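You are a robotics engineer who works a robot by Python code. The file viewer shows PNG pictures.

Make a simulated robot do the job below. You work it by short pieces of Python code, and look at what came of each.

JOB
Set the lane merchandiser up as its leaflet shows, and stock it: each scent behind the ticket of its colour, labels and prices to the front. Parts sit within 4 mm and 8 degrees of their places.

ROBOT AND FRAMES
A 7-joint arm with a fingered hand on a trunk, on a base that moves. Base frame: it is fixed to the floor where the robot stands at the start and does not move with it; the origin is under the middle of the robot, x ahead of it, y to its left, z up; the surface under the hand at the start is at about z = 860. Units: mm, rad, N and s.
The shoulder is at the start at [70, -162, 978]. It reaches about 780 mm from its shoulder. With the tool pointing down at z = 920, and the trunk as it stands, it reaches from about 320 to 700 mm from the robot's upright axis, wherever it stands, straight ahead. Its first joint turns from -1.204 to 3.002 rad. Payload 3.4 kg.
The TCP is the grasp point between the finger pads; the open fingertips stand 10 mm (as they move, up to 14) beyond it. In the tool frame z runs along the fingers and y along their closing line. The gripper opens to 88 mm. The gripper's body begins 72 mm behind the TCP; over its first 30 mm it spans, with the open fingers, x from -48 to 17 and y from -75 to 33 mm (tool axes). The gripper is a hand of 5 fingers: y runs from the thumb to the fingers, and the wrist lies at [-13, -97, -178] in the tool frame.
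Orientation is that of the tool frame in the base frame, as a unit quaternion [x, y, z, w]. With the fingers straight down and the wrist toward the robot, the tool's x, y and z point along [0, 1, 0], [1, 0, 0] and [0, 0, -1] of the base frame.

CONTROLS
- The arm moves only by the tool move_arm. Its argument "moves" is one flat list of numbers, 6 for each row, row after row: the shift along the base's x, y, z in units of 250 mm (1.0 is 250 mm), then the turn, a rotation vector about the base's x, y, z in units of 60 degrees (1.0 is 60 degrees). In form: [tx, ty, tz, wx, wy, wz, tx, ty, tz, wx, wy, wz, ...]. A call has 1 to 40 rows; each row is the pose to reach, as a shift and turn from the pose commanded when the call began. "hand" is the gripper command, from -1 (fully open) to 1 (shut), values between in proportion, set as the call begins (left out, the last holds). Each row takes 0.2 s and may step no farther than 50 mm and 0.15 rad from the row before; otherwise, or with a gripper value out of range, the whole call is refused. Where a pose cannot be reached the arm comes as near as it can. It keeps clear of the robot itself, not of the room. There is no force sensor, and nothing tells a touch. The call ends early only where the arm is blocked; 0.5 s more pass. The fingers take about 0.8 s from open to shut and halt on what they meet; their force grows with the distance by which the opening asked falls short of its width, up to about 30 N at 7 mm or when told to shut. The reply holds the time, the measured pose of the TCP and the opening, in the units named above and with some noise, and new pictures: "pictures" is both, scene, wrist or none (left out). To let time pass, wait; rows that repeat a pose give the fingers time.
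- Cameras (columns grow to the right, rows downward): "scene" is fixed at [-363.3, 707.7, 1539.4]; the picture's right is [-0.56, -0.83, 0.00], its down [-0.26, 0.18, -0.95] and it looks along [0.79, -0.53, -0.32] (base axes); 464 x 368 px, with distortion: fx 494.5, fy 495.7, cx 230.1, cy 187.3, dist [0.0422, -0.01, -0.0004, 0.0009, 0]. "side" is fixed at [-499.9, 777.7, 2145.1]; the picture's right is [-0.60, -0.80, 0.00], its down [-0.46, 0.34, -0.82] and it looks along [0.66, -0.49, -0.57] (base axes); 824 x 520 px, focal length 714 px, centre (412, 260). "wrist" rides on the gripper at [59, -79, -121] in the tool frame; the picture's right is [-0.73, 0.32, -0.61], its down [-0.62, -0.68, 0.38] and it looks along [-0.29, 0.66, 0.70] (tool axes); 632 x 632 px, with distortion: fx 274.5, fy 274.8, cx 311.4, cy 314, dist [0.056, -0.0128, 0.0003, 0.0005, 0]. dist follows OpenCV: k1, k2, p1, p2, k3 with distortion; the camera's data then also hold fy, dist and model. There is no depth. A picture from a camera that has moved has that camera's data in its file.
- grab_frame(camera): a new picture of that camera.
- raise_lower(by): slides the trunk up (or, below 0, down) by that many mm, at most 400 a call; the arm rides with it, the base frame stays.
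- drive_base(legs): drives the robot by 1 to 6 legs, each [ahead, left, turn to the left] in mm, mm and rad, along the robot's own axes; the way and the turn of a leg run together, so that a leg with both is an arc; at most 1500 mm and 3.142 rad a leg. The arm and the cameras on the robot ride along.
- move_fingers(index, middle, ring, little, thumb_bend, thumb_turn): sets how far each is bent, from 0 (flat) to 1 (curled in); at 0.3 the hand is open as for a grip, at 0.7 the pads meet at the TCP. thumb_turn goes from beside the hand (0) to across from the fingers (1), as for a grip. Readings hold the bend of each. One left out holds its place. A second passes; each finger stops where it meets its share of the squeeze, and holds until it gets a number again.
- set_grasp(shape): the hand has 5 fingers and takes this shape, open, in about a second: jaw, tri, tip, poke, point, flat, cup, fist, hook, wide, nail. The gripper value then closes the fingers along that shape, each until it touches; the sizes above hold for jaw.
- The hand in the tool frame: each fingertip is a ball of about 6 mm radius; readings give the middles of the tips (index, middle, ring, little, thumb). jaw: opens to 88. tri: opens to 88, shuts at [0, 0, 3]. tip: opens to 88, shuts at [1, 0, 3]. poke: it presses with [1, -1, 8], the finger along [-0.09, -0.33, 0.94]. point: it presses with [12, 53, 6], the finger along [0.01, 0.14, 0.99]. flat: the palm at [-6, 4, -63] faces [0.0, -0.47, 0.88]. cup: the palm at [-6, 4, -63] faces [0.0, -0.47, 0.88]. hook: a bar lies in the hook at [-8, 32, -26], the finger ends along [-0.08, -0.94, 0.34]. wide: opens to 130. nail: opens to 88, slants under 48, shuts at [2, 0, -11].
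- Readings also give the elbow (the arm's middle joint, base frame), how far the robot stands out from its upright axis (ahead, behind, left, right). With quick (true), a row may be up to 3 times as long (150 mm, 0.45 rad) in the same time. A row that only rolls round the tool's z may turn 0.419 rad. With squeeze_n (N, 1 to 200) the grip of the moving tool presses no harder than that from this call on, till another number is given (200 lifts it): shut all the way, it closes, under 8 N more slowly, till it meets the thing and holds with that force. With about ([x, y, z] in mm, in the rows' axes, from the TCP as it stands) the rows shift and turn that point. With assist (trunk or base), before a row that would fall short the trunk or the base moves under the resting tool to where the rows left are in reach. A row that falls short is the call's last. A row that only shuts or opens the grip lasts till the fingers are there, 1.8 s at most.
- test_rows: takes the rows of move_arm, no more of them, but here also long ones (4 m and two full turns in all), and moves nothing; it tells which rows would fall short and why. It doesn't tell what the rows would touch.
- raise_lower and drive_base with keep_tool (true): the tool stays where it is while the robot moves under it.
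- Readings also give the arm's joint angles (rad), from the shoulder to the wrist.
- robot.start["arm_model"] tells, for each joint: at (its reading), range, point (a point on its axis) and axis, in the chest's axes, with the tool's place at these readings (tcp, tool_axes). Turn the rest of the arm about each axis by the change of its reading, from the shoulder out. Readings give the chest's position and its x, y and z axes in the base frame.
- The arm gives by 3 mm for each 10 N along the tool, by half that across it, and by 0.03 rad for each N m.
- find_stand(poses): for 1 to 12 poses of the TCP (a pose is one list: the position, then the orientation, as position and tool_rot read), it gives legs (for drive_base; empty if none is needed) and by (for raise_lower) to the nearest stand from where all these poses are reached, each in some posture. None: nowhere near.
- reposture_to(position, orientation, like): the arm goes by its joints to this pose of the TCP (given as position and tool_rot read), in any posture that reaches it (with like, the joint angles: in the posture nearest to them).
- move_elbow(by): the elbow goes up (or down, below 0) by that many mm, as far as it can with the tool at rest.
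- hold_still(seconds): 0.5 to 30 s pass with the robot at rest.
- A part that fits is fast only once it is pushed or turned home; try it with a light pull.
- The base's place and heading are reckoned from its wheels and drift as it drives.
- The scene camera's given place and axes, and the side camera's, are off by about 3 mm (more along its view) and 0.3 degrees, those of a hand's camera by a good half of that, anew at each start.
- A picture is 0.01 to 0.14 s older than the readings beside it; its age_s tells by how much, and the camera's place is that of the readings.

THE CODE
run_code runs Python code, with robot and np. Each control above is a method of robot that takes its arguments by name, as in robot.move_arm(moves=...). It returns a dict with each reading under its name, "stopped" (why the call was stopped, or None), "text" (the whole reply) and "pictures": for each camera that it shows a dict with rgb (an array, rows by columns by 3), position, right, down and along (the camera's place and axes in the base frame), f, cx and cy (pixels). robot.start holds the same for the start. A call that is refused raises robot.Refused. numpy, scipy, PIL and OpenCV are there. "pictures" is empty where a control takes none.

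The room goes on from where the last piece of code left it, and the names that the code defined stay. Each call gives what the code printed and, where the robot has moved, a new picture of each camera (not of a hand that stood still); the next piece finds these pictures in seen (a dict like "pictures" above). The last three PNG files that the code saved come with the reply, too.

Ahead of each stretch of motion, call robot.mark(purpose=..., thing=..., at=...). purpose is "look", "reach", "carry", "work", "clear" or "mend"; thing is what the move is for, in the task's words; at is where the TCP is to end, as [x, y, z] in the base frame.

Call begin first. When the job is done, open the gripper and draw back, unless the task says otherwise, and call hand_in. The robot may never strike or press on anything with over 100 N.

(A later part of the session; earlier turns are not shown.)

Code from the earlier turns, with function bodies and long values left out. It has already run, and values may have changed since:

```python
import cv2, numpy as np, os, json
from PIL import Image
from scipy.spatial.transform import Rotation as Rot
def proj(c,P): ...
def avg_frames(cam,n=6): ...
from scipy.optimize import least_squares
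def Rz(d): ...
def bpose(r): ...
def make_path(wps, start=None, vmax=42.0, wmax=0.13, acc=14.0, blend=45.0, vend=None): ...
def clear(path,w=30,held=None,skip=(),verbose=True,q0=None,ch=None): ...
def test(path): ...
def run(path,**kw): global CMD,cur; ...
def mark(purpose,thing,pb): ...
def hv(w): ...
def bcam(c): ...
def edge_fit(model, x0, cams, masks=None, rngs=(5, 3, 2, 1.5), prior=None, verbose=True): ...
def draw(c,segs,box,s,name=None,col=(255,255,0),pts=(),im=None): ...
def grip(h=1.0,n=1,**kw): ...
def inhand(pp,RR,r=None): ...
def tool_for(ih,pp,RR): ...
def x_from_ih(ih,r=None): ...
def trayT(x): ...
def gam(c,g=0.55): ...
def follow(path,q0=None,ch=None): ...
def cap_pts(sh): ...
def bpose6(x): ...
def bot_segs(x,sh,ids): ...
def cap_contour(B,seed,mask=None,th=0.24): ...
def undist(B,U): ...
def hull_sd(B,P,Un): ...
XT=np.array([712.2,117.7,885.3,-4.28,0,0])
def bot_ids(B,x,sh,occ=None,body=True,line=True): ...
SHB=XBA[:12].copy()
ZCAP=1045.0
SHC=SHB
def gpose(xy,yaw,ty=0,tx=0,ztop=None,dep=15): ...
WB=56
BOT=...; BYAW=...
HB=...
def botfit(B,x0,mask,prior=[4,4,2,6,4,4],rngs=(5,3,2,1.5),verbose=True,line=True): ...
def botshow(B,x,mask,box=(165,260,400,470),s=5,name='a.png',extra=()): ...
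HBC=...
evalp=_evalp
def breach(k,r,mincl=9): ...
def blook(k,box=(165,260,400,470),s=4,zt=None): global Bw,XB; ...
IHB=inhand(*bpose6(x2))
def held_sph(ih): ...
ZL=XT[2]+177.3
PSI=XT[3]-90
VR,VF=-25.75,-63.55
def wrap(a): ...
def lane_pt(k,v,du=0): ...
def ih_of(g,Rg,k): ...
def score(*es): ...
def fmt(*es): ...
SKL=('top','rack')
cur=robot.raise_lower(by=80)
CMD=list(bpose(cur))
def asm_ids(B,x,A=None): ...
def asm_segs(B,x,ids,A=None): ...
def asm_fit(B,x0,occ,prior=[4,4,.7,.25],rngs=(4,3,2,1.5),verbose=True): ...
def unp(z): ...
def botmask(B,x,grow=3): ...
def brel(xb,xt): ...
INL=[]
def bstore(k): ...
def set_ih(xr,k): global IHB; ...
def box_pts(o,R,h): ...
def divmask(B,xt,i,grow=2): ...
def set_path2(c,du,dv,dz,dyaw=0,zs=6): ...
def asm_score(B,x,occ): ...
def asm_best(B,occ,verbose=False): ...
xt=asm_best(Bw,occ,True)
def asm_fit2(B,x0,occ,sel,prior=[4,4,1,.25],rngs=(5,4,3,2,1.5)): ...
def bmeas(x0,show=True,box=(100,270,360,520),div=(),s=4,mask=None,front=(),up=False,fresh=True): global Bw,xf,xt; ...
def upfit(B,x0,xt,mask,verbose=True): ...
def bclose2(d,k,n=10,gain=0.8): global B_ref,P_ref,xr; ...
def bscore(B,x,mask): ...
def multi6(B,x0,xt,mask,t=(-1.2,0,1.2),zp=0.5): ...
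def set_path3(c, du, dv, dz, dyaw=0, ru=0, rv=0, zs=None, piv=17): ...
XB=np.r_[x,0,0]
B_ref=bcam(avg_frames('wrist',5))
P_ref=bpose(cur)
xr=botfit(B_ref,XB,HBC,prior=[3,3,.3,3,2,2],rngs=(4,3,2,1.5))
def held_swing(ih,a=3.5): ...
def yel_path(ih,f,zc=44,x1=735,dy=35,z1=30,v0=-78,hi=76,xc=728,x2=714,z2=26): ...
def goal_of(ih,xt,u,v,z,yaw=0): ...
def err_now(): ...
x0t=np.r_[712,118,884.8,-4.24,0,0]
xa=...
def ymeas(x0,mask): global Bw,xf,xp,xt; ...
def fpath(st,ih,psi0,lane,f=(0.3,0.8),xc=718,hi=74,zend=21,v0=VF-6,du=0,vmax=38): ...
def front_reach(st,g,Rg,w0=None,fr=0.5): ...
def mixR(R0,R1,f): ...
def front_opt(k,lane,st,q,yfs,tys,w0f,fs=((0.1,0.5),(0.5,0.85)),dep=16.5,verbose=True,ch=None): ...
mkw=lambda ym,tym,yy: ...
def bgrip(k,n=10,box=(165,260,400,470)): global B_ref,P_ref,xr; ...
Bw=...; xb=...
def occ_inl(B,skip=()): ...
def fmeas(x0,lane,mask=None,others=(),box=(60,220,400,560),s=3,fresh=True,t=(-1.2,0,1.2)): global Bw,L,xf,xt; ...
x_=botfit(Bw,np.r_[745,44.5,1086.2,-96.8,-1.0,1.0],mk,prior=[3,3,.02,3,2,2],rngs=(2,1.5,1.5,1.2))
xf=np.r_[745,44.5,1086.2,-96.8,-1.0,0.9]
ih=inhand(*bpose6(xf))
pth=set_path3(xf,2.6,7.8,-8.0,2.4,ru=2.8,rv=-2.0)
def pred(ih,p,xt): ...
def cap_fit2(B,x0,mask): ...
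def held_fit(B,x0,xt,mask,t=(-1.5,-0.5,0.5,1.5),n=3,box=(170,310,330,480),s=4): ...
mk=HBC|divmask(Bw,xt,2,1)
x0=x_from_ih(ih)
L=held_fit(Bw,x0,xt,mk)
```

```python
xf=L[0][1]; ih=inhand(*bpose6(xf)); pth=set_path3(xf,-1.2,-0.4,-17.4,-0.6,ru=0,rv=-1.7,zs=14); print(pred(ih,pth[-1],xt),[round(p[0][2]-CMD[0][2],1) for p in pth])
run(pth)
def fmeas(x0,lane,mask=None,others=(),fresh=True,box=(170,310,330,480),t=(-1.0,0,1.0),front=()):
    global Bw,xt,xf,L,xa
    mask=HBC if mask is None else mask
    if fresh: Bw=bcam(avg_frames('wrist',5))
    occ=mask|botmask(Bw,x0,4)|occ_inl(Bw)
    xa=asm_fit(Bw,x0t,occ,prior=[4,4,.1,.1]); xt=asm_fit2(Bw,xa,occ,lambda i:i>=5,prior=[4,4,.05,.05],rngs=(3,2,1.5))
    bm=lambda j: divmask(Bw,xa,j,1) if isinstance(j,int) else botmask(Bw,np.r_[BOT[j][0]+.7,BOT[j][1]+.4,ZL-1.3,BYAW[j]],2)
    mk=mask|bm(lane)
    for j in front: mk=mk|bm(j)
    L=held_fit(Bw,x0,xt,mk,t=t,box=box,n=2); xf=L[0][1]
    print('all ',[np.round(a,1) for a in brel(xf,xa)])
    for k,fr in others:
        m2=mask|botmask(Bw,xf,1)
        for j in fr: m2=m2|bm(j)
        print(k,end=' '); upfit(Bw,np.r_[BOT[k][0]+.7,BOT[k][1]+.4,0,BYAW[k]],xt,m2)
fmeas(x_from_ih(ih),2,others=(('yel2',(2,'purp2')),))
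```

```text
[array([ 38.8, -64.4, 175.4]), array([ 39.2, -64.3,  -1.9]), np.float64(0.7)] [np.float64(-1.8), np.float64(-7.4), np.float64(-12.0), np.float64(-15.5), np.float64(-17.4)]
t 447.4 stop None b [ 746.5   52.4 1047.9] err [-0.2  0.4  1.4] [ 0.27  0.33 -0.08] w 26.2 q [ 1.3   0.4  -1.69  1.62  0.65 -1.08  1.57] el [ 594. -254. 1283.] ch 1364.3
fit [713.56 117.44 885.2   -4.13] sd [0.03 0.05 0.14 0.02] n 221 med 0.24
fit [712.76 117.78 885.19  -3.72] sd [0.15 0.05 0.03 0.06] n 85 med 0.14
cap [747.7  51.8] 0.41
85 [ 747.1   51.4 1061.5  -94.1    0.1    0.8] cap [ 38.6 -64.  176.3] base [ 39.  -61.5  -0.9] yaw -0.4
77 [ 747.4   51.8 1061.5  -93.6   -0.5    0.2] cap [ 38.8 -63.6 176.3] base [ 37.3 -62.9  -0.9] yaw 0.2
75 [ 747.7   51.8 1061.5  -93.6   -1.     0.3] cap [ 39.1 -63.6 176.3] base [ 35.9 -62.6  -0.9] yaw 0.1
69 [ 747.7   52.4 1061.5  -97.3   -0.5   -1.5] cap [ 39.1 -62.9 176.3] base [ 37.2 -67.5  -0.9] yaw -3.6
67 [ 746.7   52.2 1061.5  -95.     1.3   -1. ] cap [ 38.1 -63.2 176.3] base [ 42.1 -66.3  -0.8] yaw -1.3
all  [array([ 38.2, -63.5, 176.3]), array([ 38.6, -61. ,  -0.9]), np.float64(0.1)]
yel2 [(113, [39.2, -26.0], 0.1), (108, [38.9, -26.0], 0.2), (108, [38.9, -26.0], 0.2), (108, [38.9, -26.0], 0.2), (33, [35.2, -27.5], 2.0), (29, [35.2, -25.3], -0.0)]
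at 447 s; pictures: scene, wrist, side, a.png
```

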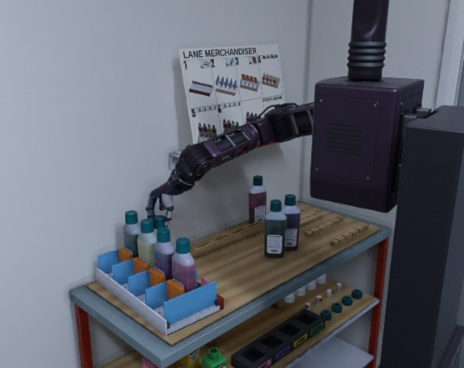

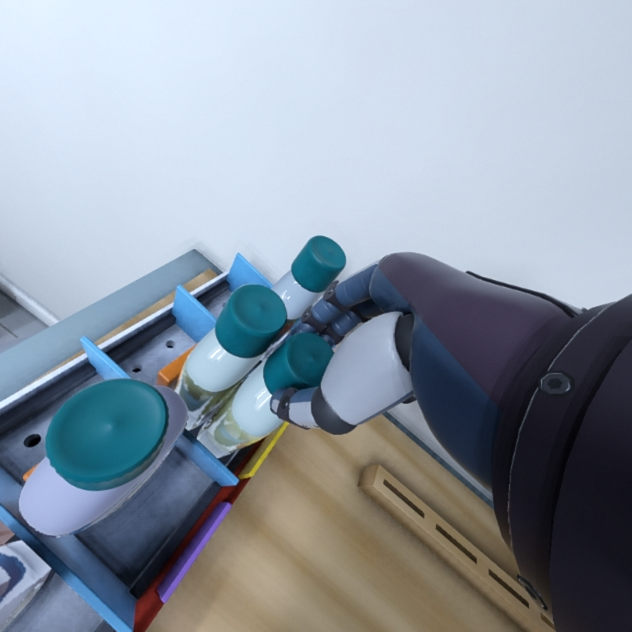

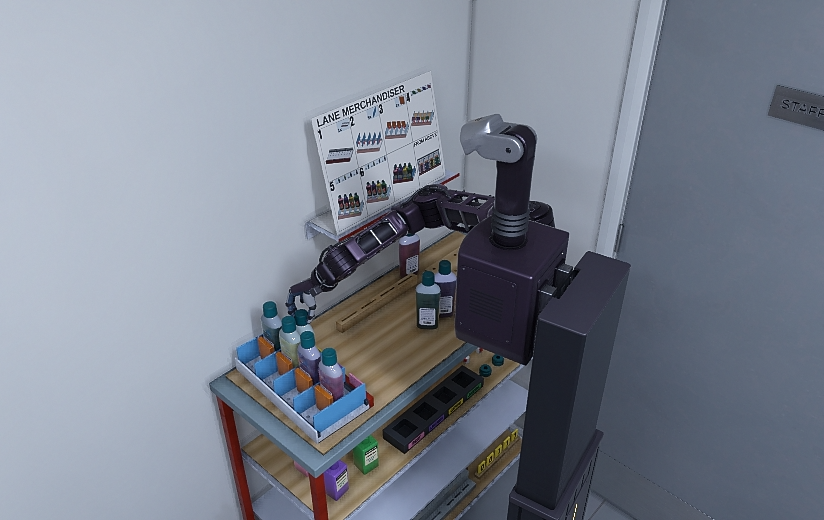

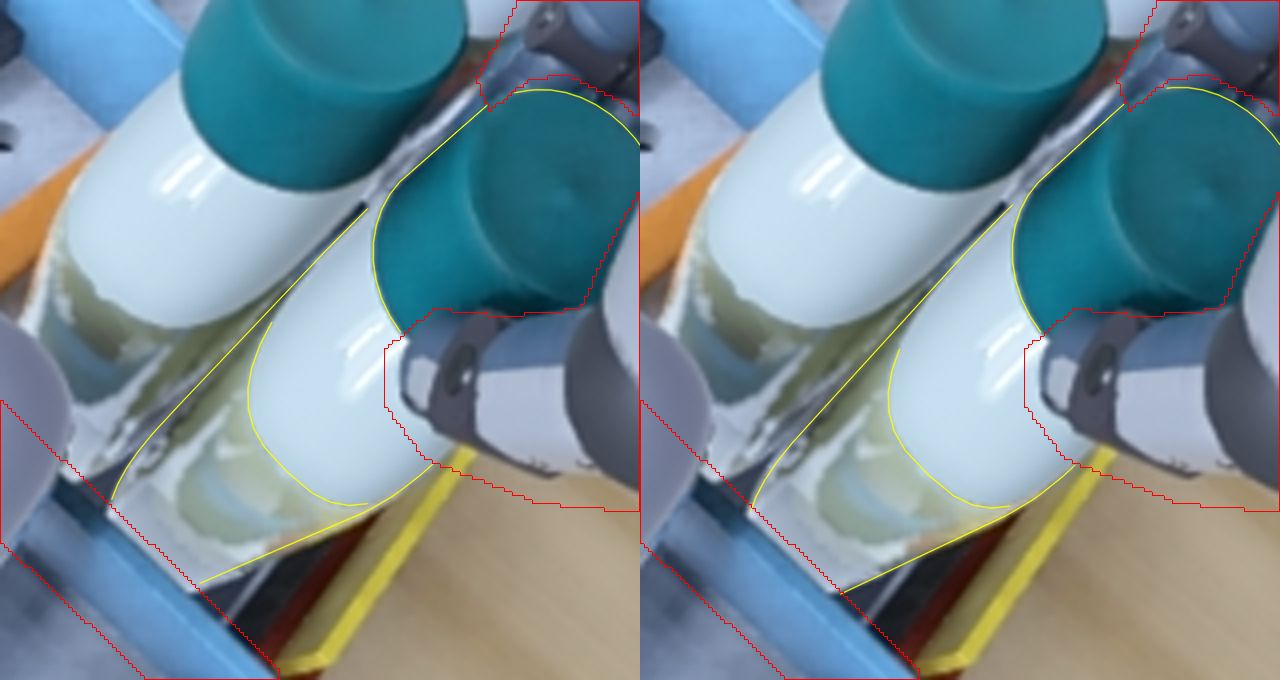

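```python
mark('clear','Lemon bottle',CMD[0]+[0,0,40]); grip(hv(52))
Bw=bcam(avg_frames('wrist',5)); occ=HB|botmask(Bw,xf,4)|occ_inl(Bw); xa=asm_fit(Bw,x0t,occ,prior=[4,4,.1,.1]); xt=asm_fit2(Bw,xa,occ,lambda i:i>=5,prior=[4,4,.05,.05],rngs=(3,2,1.5))
xf=upfit(Bw,xf,xt,HB|divmask(Bw,xa,2,1)); upfit(Bw,np.r_[BOT['yel2'][0]+.7,BOT['yel2'][1]+.4,0,BYAW['yel2']],xt,HB|divmask(Bw,xa,2,1)|botmask(Bw,xf,1)|botmask(Bw,np.r_[BOT['purp2'],ZL-1,BYAW['purp2']])); bstore('yel1')
botshow(Bw,xf,HB,box=(150,280,350,480),s=4)
def front_carry(st,ih,psi0,lane,mid,f,hi=74,zend=22,v0=VF-6,du=0,va=-128,vmax=38):
    turn=wrap(PSI-psi0); P=lambda xy,fr,z: tool_for(ih,np.r_[xy,z],Rz(psi0+turn*fr)); pre=[(st[0]+[0,0,2.5],st[1])]
    w=[(st[0]+[0,0,17],st[1],10)]+[P(m[:2],fr,m[2])+(m[3],) for m,fr in zip(mid,f)]+[P(lane_pt(lane,va,du-6),0.5+0.5*f[-1] if f[-1]<.9 else 1,ZL+hi)+(25,),P(lane_pt(lane,v0,du),1,ZL+hi)+(16,),P(lane_pt(lane,v0,du),1,ZL+zend)]
    return pre+make_path(w,start=pre[0],acc=10,vmax=vmax,wmax=0.125*vmax/40,vend=(55,16))
def front_opt2(k,lane,st,q,yfs,tys,w0f,mids,fs,dep=17,ch=None,n=8,**kw):
    o=[]
    for yf in yfs:
      for ty in tys:
        y0=yf-wrap(PSI-BYAW[k]); g,Rg=gpose(BOT[k],y0,ty,dep=dep)
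        r=make_path(w0f(st,g,Rg)+[(g-Rg[:,2]*18+[0,0,28],Rg,25),(g,Rg)],start=st,acc=13,vend=(22,12))
        F=follow(r[:3],q,ch); e1=None if F[-1][0] is None else evalp(r[3:],WB,None,('top',k),F[-1][0],ch); ih=ih_of(g,Rg,k)
        if e1 is None: continue
        for im,mid in enumerate(mids):
          for f in fs:
            c=front_carry((g,Rg),ih,BYAW[k],lane,mid,f,**kw); m=len(c)-6; fin=tool_for(ih,np.r_[lane_pt(lane,VF),ZL],Rz(PSI))
            e2=evalp(c[2:m],28,held_sph(ih),SKL+(k,),e1['qe'],ch); e3=None if e2 is None else evalp(c[m:]+[fin],48,None,('top',k),e2['qe'],ch)
            if e3: o.append((score(e1,e2,e3),(yf,round(y0),ty,im,f),e1,e2,e3,r,fin))
    o.sort(key=lambda x:-x[0])
    for s_,tag,e1,e2,e3,r,fin in o[:n]: print(round(s_,2),tag,fmt(e1,e2,e3))
    return o
w0f=lambda st,g,Rg:[(np.r_[st[0][:2]+[0,-4],1094],st[1],20)]
MG=[[(690,-110,ZL+45,60),(745,-35,ZL+70,35)],[(700,-80,ZL+55,60),(760,-25,ZL+72,35)]]
o=front_opt2('green1',3,CMD,None,(4,10,16),(0,8),w0f,MG,((0.3,0.6),(0.5,0.8),(0.7,0.95)))
```

```text
t 448.9 stop None b [ 746.9   52.2 1046.3] err [ 0.1  0.2 -0.2] [ 0.27  0.33 -0.08] w 51.6 q [ 1.3   0.4  -1.7   1.61  0.65 -1.08  1.57] el [ 594. -255. 1281.] ch 1364.3
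  tips [[7.0, 31.8, 2.7], [-6.8, 32.3, 3.1], [-21.2, -6.1, -48.0], [-30.6, -7.0, -51.5], [0.4, -32.8, 2.1]] [0.46, 0.46, 0.96, 0.97, 0.47, 1.0]
fit [714.17 118.17 884.08  -4.08] sd [0.03 0.04 0.13 0.02] n 223 med 0.26
fit [714.43 118.2  884.09  -3.99] sd [0.19 0.06 0.03 0.07] n 83 med 0.09
[(71, [37.1, -61.6], 2.2), (70, [37.1, -61.6], 2.1), (70, [37.1, -61.6], 2.2), (27, [38.6, -64.3], -3.4), (22, [37.4, -64.5], 0.9), (21, [35.3, -65.1], 2.4)]
[(116, [38.3, -25.5], 0.4), (116, [38.2, -25.5], 0.4), (116, [38.2, -25.5], 0.4), (115, [38.2, -25.5], 0.4), (30, [34.3, -26.9], 2.6), (30, [34.4, -25.7], -2.6)]
yel1 [743.9  53.3] -92.1
1.18 (10, 52, 0, 0, (0.3, 0.6)) | cl 20 purp1 m 0.35 dq 0.36 n 12 | cl 20 ledge m 0.38 dq 0.28 n 11 | cl 14 green2 m 0.31 dq 0.10 n 7
1.18 (10, 52, 0, 0, (0.5, 0.8)) | cl 20 purp1 m 0.35 dq 0.36 n 12 | cl 19 ledge m 0.30 dq 0.34 n 11 | cl 14 green2 m 0.30 dq 0.10 n 7
1.18 (10, 52, 0, 1, (0.3, 0.6)) | cl 20 purp1 m 0.35 dq 0.36 n 12 | cl 22 div3 m 0.39 dq 0.27 n 11 | cl 14 green2 m 0.32 dq 0.11 n 7
1.18 (10, 52, 0, 1, (0.5, 0.8)) | cl 20 purp1 m 0.35 dq 0.36 n 12 | cl 21 div3 m 0.32 dq 0.32 n 11 | cl 14 green2 m 0.30 dq 0.10 n 7
1.14 (4, 46, 8, 1, (0.3, 0.6)) | cl 20 purp1 m 0.35 dq 0.37 n 12 | cl 14 ledge m 0.44 dq 0.28 n 11 | cl 17 green2 m 0.36 dq 0.10 n 7
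1.14 (4, 46, 8, 1, (0.5, 0.8)) | cl 20 purp1 m 0.35 dq 0.37 n 12 | cl 15 ledge m 0.37 dq 0.34 n 11 | cl 17 green2 m 0.35 dq 0.10 n 7
1.1 (4, 46, 8, 0, (0.5, 0.8)) | cl 20 purp1 m 0.35 dq 0.37 n 12 | cl 13 ledge m 0.35 dq 0.37 n 11 | cl 17 green2 m 0.35 dq 0.10 n 7
1.0 (4, 46, 8, 1, (0.7, 0.95)) | cl 20 purp1 m 0.35 dq 0.37 n 12 | cl 17 ledge m 0.28 dq 0.40 n 11 | cl 17 green2 m 0.33 dq 0.09 n 7
at 449 s; pictures: scene, wrist, side, a.png
```

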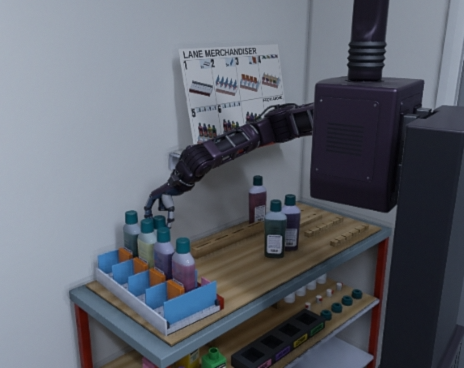

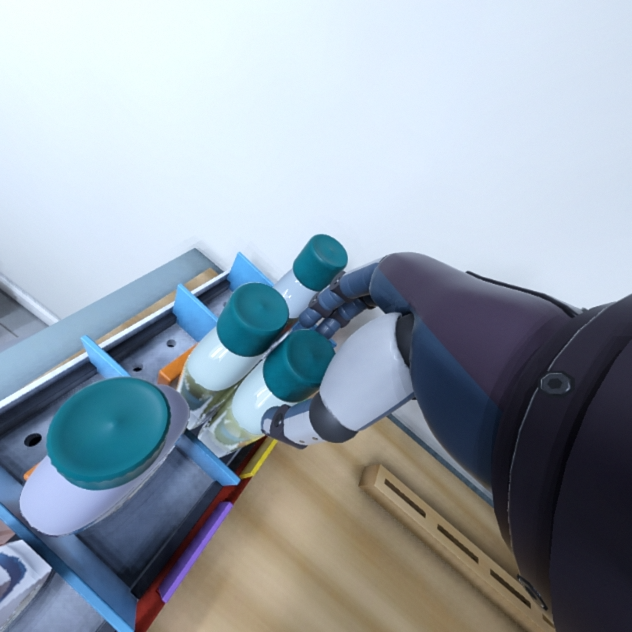

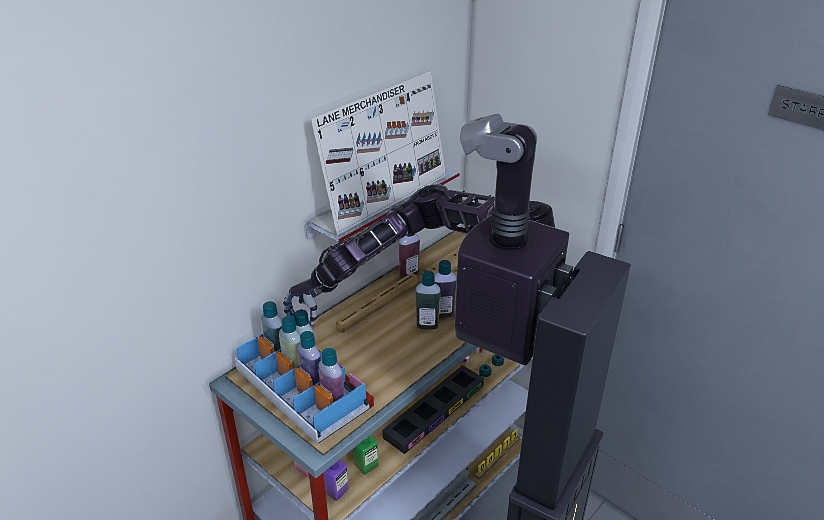

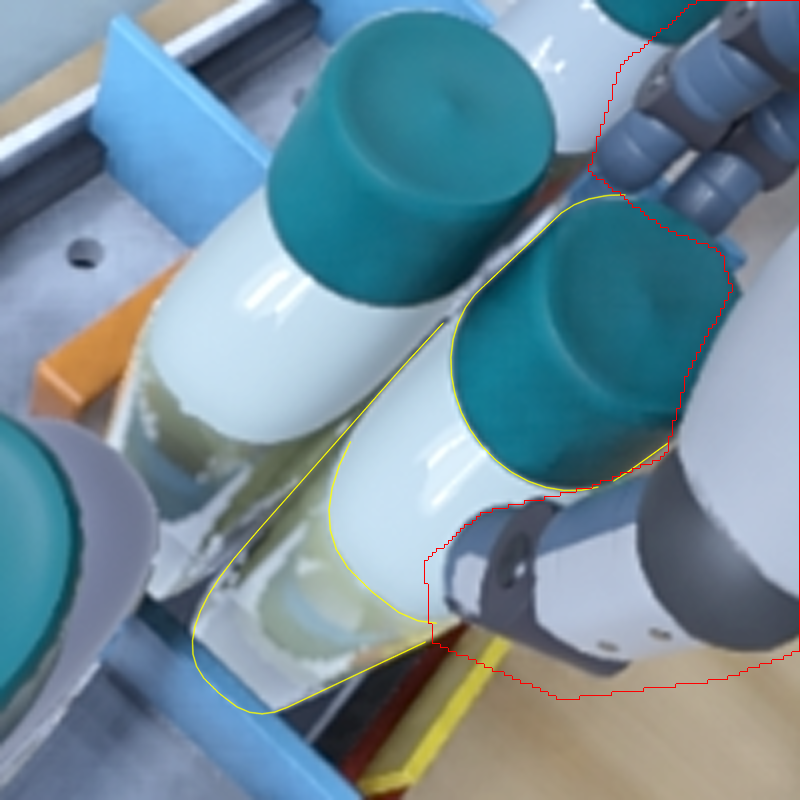

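```python
r=o[2][5]
if breach('green1',r): d=blook('green1')
```

```text
{'cl': 20, 'k': 'purp1', 'm': np.float64(0.35), 'dq': np.float64(0.36), 'q2': np.float64(1.53), 'n': 12, 'qe': array([ 1.48,  1.48, -2.06,  1.96,  1.58, -0.42, -0.39])}
rows 15 clear: hand-yel1 6@0, hand-yel2 17@0, hand-purp1 20@14, hand-green2 20@0, hand-ledge 30@5, hand-purp2 39@0
  min margin 0.29, max dq 0.36 q end [ 1.48  1.48 -2.06  1.96  1.58 -0.42 -0.39] elbow [ 406. -502. 1346.]
  test: every row is in reach
t 453.0 stop None b [ 638.5 -288.7 1031. ] err [-0.1  0.3 -0. ] [-0.01  0.26 -0.19] w 54.9 q [ 1.42  1.47 -2.    1.96  1.56 -0.42 -0.36] el [ 408. -499. 1349.] ch 1368.2
cap [ 637.9 -286.9 1045. ] 0.62
fit [ 637.3  -286.7  1044.98  -51.63] sd [0.11 0.04 0.22 0.27] n 171 med 0.21
grip point in tool [2.1 0.9 0. ]
at 453 s; pictures: scene, wrist, side, a.png
```

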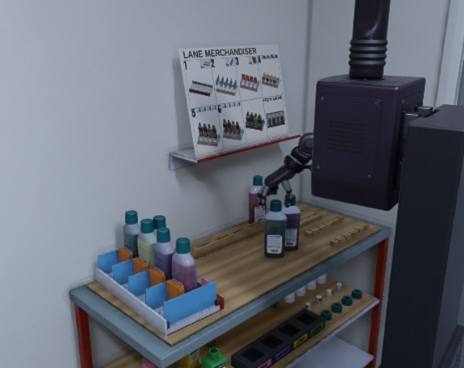

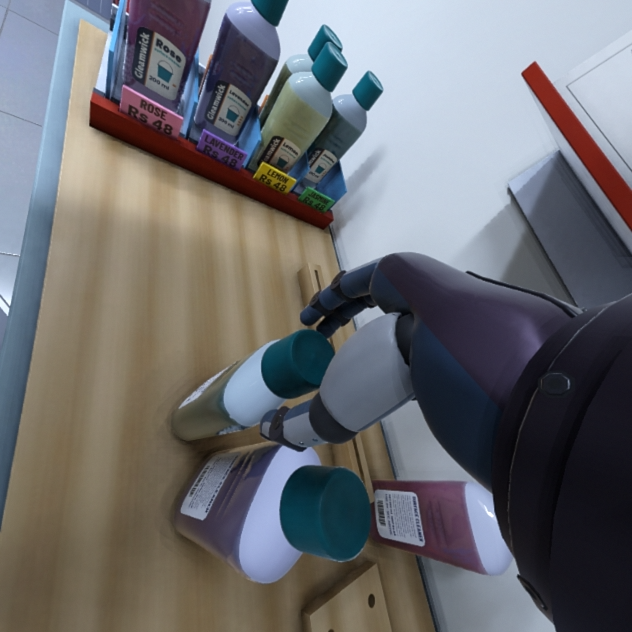

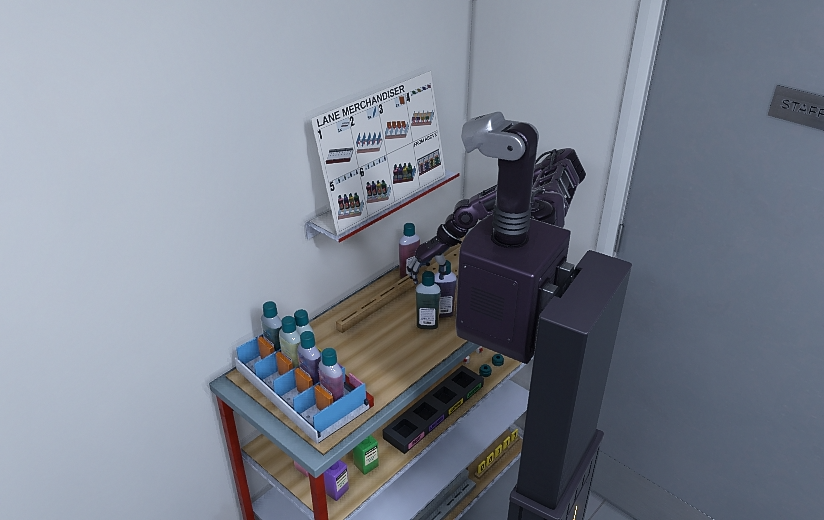

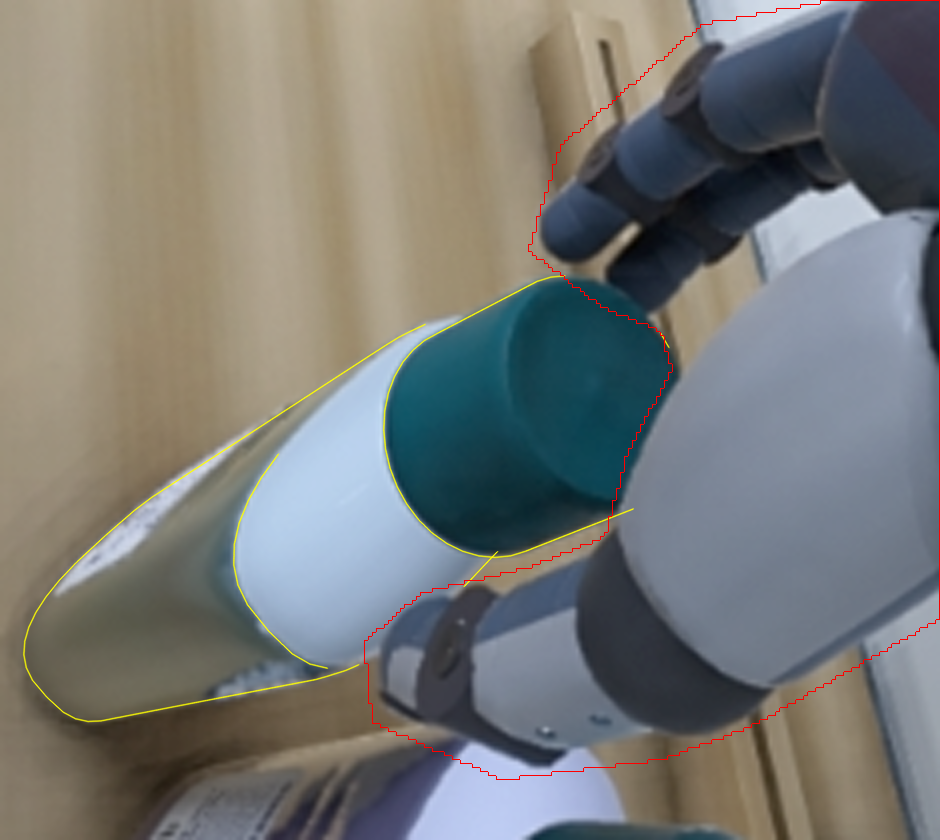

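```python
def bgrip2(k,d,n=10,box=(165,260,400,470)):
    global B_ref,P_ref,xr
    dd=np.array([d[0]+0.3,d[1]+1.5,d[2]])*0.85; g=(CMD[0]+CMD[1]@dd,CMD[1]); run([g]*4,hand=1.0,squeeze_n=n); print(cur['fingertips'])
    B_ref=bcam(avg_frames('wrist',5)); P_ref=bpose(cur)
    x=upfit(B_ref,XB,np.r_[0,0,ZCAP-SHB[7],0,0,0],HBC,verbose=False); xr=botfit(B_ref,x,HBC,prior=[3,3,.1,3,1,1],rngs=(2.5,2,1.5,1.2)); print(XB.round(1),xr.round(1)); botshow(B_ref,xr,HBC,box=box,s=3,name='g.png'); set_ih(xr,k)
    return 22<cur['grip_width']<34 and np.abs(xr[:2]-XB[:2]).max()<4
ok=bgrip2('green1',d); print(ok)
k='green1'; c=front_carry(CMD,IHB,BYAW[k],3,MG[1],(0.3,0.6),du=1.8); clear(c,28,held_sph(IHB),SKL+(k,)); clear(c[:-6],28,held_swing(IHB,2),SKL+(k,)); test(c)
```

```text
t 454.3 stop None b [ 637.7 -285.8 1031.8] err [-0.5  0.3  0.8] [-0.01  0.26 -0.19] w 30.0 q [ 1.42  1.46 -2.    1.97  1.53 -0.42 -0.33] el [ 409. -501. 1347.] ch 1368.2
[[7.4, 18.1, 4.3], [-7.3, 18.6, 2.6], [-21.3, -6.2, -46.4], [-30.6, -7.0, -51.5], [0.1, -25.4, 2.8]]
fit [ 637.74 -287.34 1045.57  -51.96   -0.06   -0.25] sd [0.06 0.05 0.06 0.15 0.05 0.04] n 168 med 0.16
[ 637.3 -286.7 1045.   -51.6    0.     0. ] [ 637.7 -287.3 1045.6  -52.    -0.1   -0.2]
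True
rows 19 clear: held-div4 2@16, held-div3 5@16, held-green2 7@15, held-tgreen 8@16, held-rail 9@18, hand-green2 15@18
  min margin 0.31, max dq 0.26 q end [ 1.4   0.25 -1.72  1.2   0.87 -1.03  1.22] elbow [ 602. -208. 1313.]
rows 13 clear: held-purp1 12@1, held-div3 18@12, held-div4 22@12, hand-ledge 26@9, held-tgreen 26@12, hand-purp1 27@0
  min margin 0.38, max dq 0.26 q end [ 1.5   0.47 -1.7   1.46  0.96 -1.03  1.08] elbow [ 600. -276. 1345.]
  test: every row is in reach
at 455 s; pictures: scene, wrist, side, g.png
```

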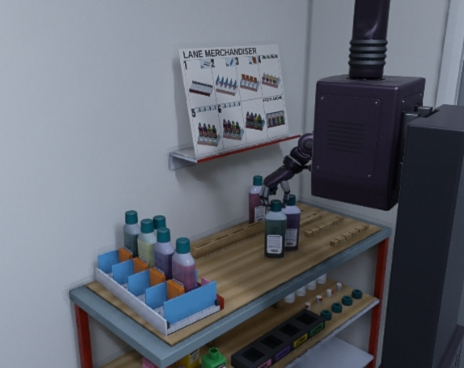

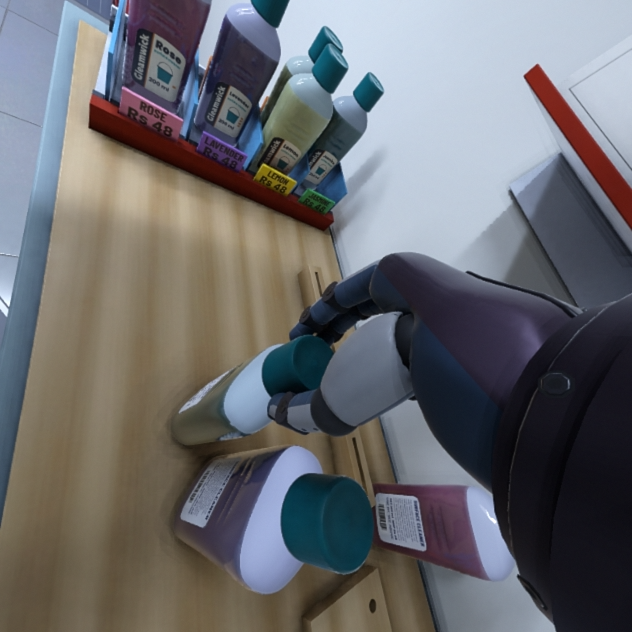

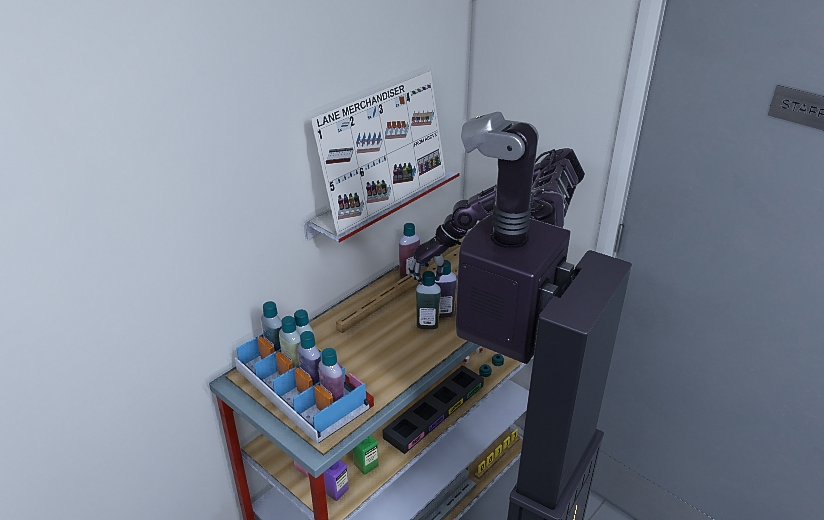

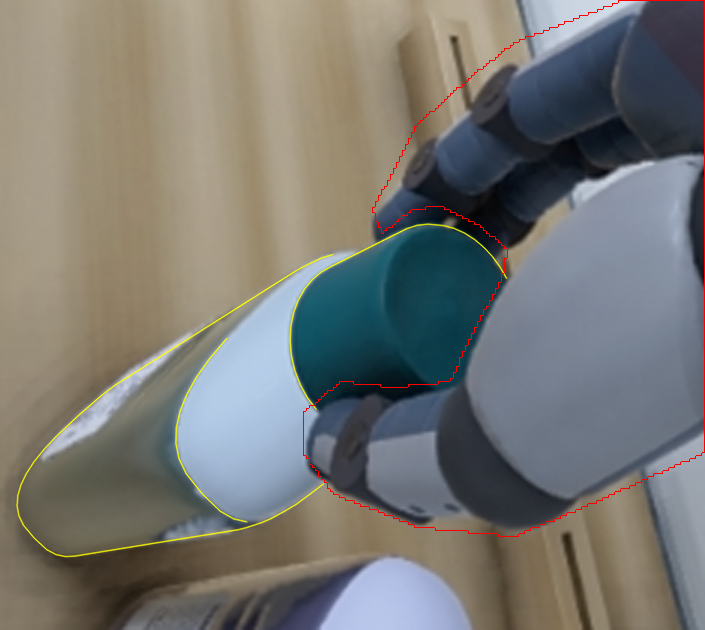

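```python
mark('carry','Jasmine bottle',tool_for(IHB,np.r_[lane_pt(3,VF),ZL],Rz(PSI))[0]); run(c); print(cur['fingertips'])
xb=x_from_ih(IHB); print(xb.round(1)); fmeas(xb+[0,0,-1,0,0,0],3,others=(('green2',(3,'yel2','yel1')),('yel1',(2,))),box=(150,290,330,480),t=(-1.5,-.5,.5,1.5),front=('yel1',))
```

```text
t 458.9 stop None b [ 825.5   41.5 1072.1] err [0.1 1.  0.1] [0.31 0.07 0.07] w 25.4 q [ 1.42  0.26 -1.75  1.22  0.88 -1.02  1.25] el [ 603. -208. 1319.] ch 1368.2
[[6.6, 16.7, 3.8], [-8.4, 18.0, 2.6], [-21.6, -4.6, -54.5], [-30.8, -5.4, -58.4], [0.2, -23.3, 1.6]]
[ 824.6   40.3 1085.6  -94.2   -0.1    0.3]
fit [711.61 118.51 887.54  -4.23] sd [0.06 0.06 0.17 0.03] n 137 med 0.21
fit [712.48 118.38 887.54  -4.17] sd [0.24 0.1  0.03 0.07] n 53 med 0.18
cap [825.4  40.5] 0.38
109 [ 824.9   40.8 1084.6  -93.5    0.8    0.1] cap [117.8 -69.2 197. ] base [120.2 -68.8  19.8] yaw 0.7
108 [ 825.4   40.9 1084.6  -93.2    0.1    0.1] cap [118.2 -69.1 197. ] base [118.6 -68.9  19.8] yaw 1.0
97 [ 825.3   41.5 1084.6  -96.     0.4   -1.6] cap [118.2 -68.4 197. ] base [119.3 -73.5  19.9] yaw -1.8
87 [ 824.6   40.3 1084.6  -90.7    1.2    1.6] cap [117.5 -69.8 197. ] base [120.9 -64.7  19.9] yaw 3.5
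87 [ 825.7   40.7 1084.6  -92.9   -1.1    0.4] cap [118.6 -69.2 197. ] base [115.  -68.2  19.8] yaw 1.3
all  [array([118.7, -69.2, 197. ]), array([121.2, -68.8,  19.8]), np.float64(0.8)]
green2 [(144, [117.5, -25.3], 0.4), (71, [113.4, -25.0], 5.3), (66, [115.9, -25.2], 2.4), (59, [116.0, -26.5], -2.6), (59, [115.9, -26.6], -2.7), (48, [113.6, -26.1], 7.9)]
yel1 [(161, [38.9, -61.6], -0.4), (69, [37.6, -61.0], 2.5), (48, [35.5, -61.3], 0.9), (36, [37.0, -63.9], 2.7), (35, [35.0, -63.9], -0.5), (33, [38.9, -62.7], 2.7)]
at 459 s; pictures: scene, wrist, side, a.png
```

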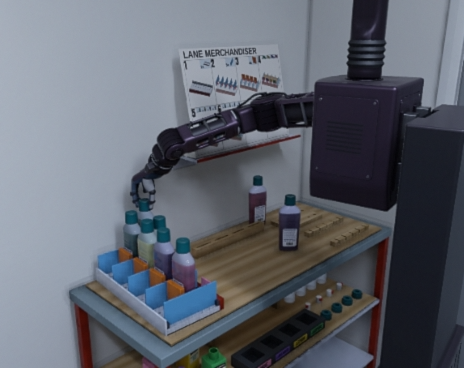

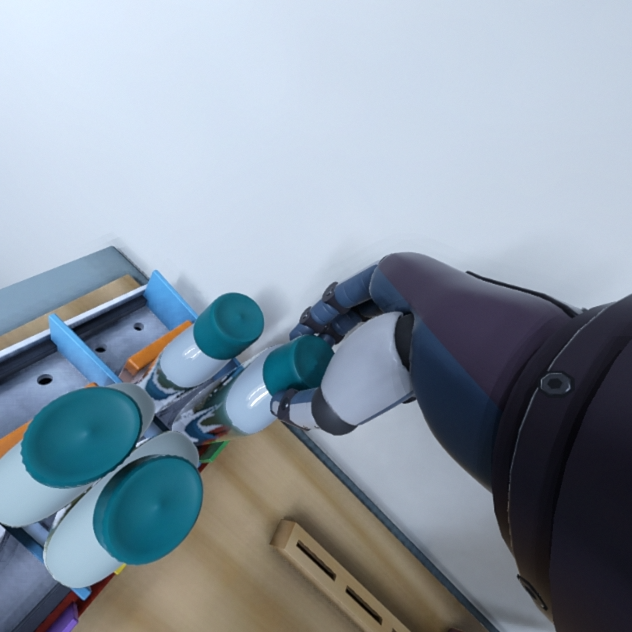

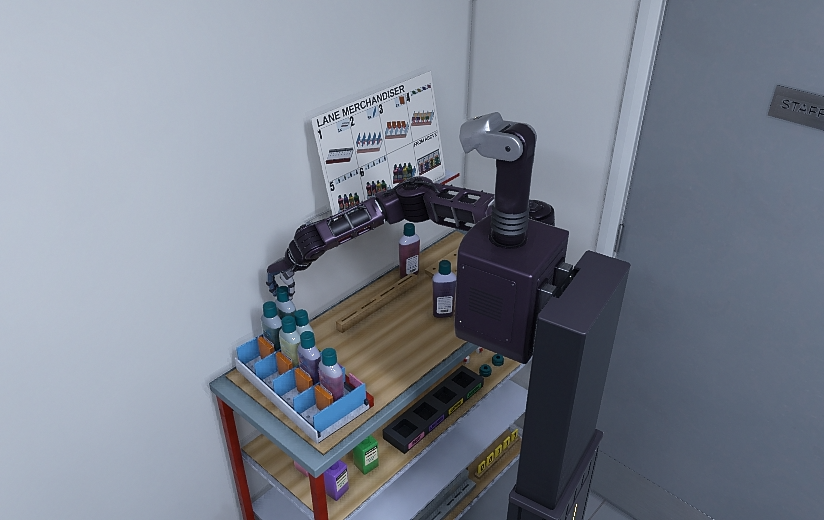

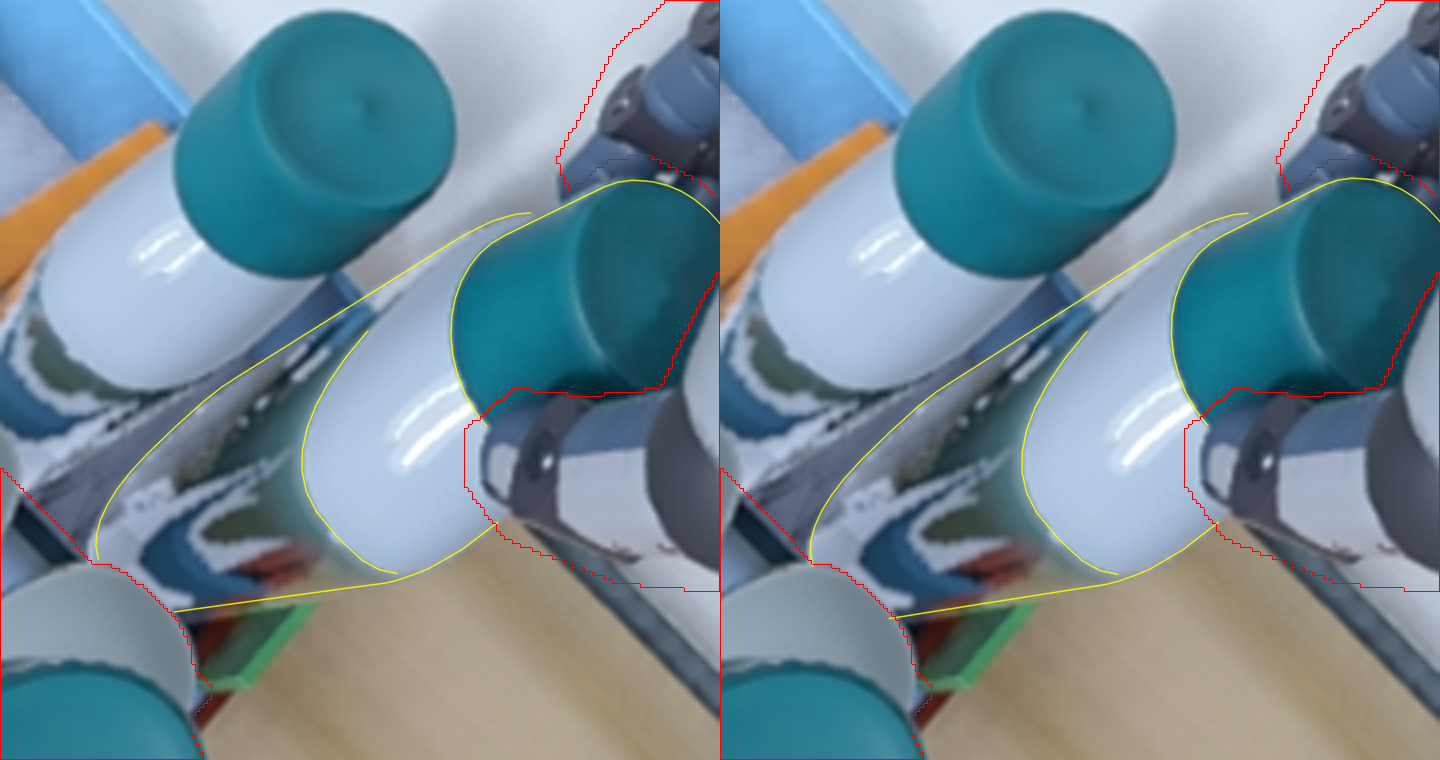

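```python
POS={'pink1':(-116.5,-26.0,0.3),'purp2':(-36.7,-25.0,-1),'yel2':(38.6,-25.8,0.3),'green2':(116.0,-25.8,1.5),'yel1':(37.6,-61.8,1)}
def bx_of(k,xt): return np.r_[trayT(np.r_[xt[:4],0,0])[0](POS[k][0],POS[k][1],SHB[7]),xt[3]-90+POS[k][2]]
def reg_bots(B,mask,x0=None,ks=None,prior=[4,4,1.5,.3],show=None):
    x=x0t[:4].copy() if x0 is None else np.array(x0[:4]); ks=list(POS) if ks is None else ks
    for rg in ((5,4,3),(2,1.5)):
        ds={k:np.linalg.norm(bx_of(k,x)[:2]-B['position'][:2]) for k in ks}; m=mask.copy(); ids={}
        for k in sorted(ks,key=ds.get):
            if proj(B,bx_of(k,x)[:3])[0]<-5000: continue
            i_=bot_ids(B,bx_of(k,x),SHB,m); S=bot_segs(bx_of(k,x),SHB,i_)
            keep=[j for j,s in enumerate(S) if min(s[0][2],s[1][2])>x[2]+105 and all(4<u[0]<628 and 4<u[1]<628 and not m[int(u[1]),int(u[0])] for u in proj(B,np.array(s)))]
            ids[k]=(i_,keep); m|=botmask(B,bx_of(k,x),2)
        def model(z,ci):
            o=[]
            for k,(i_,keep) in ids.items(): S=bot_segs(bx_of(k,z),SHB,i_); o+=[S[j] for j in keep]
            return o
        x=edge_fit(model,x,[B],[mask],prior=prior,rngs=rg,verbose=rg[0]==2)
    if show: draw(gam(B,.8),model(x,0),show,3,'b.png')
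    return np.r_[x,0,0]
xf=L[1][1]; xt=reg_bots(Bw,HBC|botmask(Bw,xf,1),show=(0,270,340,600)); print([np.round(a,1) for a in brel(xf,xt)])
```

```text
fit [713.53 118.58 882.97  -4.01] sd [0.02 0.02 0.06 0.02] n 528 med 0.28
[array([117. , -69.7, 201.6]), array([117.3, -69.5,  24.4]), np.float64(0.8)]
at 459 s; pictures: b.png
```

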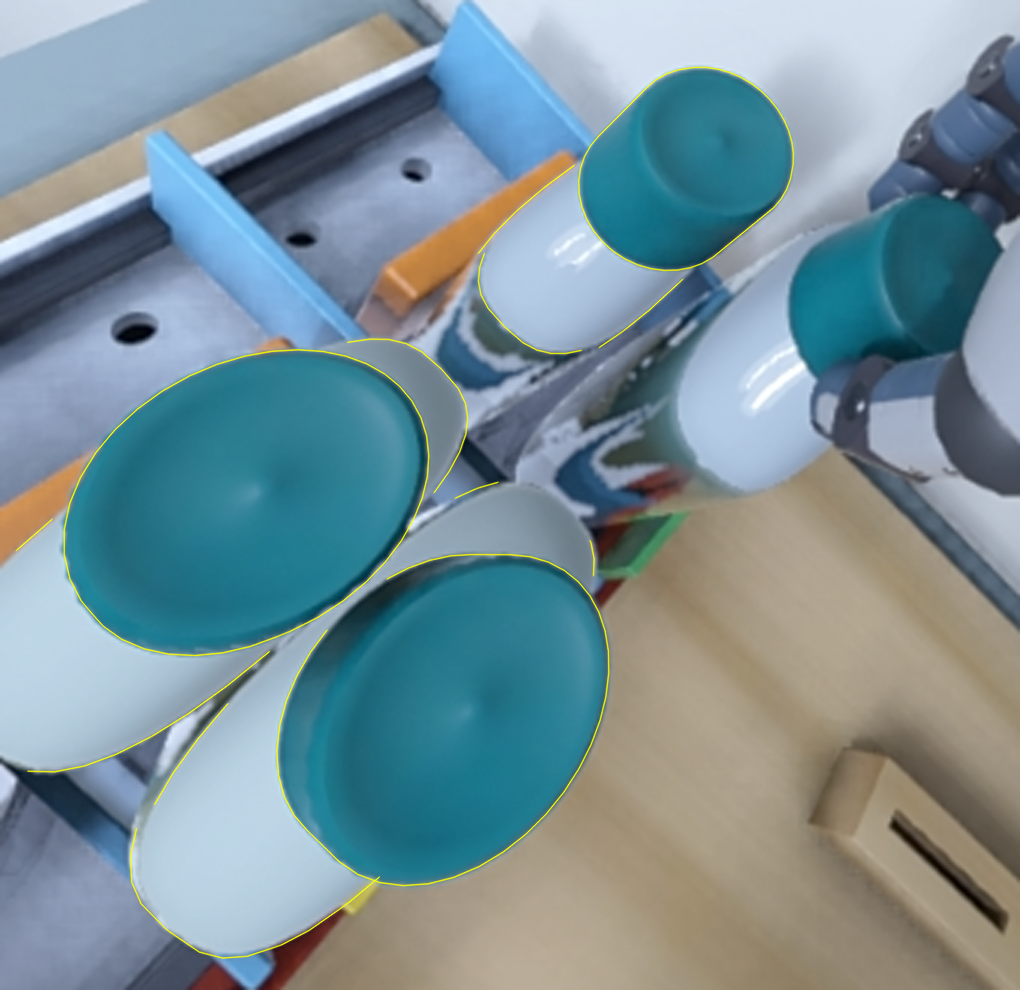

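```python
ih=inhand(*bpose6(xf)); R_=trayT(XT)[2]; g=lambda d:(CMD[0]+R_@np.array(d),CMD[1])
pth=[g(d) for d in ([-0.1,2.0,-1.5],[-0.3,5.0,-4.5],[-0.4,5.9,-9],[-0.4,5.8,-15],[-0.4,5.7,-20],[-0.4,5.7,-22.8],[-0.4,5.7,-24])]
run(pth)
def gmeas(x0,mask=None,front=(),lane=None,box=(150,290,330,480),t=(-1,0,1),up=False):
    global Bw,xt,xf,L
    mask=HBC if mask is None else mask; Bw=bcam(avg_frames('wrist',5)); xt=reg_bots(Bw,mask|botmask(Bw,x0,2)); mk=mask|divmask(Bw,xt,lane,1)
    for j in front: mk=mk|botmask(Bw,bx_of(j,xt),2)
    if up: xf=upfit(Bw,x0,xt,mk); botshow(Bw,xf,mk,box=box,s=4)
    else: L=held_fit(Bw,x0,xt,mk,t=t,box=box,n=2); xf=L[0][1]
gmeas(x_from_ih(ih),front=('yel1',),lane=3)
```

```text
t 460.7 stop None b [ 825.3   47.9 1047.2] err [-0.2  1.7 -0.8] [0.31 0.07 0.07] w 25.5 q [ 1.4   0.22 -1.79  1.17  0.87 -0.98  1.27] el [ 604. -198. 1302.] ch 1363.4
fit [714.2  117.88 884.13  -3.97] sd [0.02 0.02 0.04 0.02] n 513 med 0.35
cap [826.6  45.6] 0.26
94 [ 827.    45.8 1059.7  -92.9   -1.6    0.5] cap [117.5 -64.1 175.5] base [112.6 -62.7  -1.6] yaw 1.1
82 [ 826.6   46.4 1059.7  -95.8   -0.7   -1.3] cap [117.1 -63.5 175.5] base [114.7 -67.4  -1.6] yaw -1.9
at 461 s; pictures: scene, wrist, side, a.png
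```

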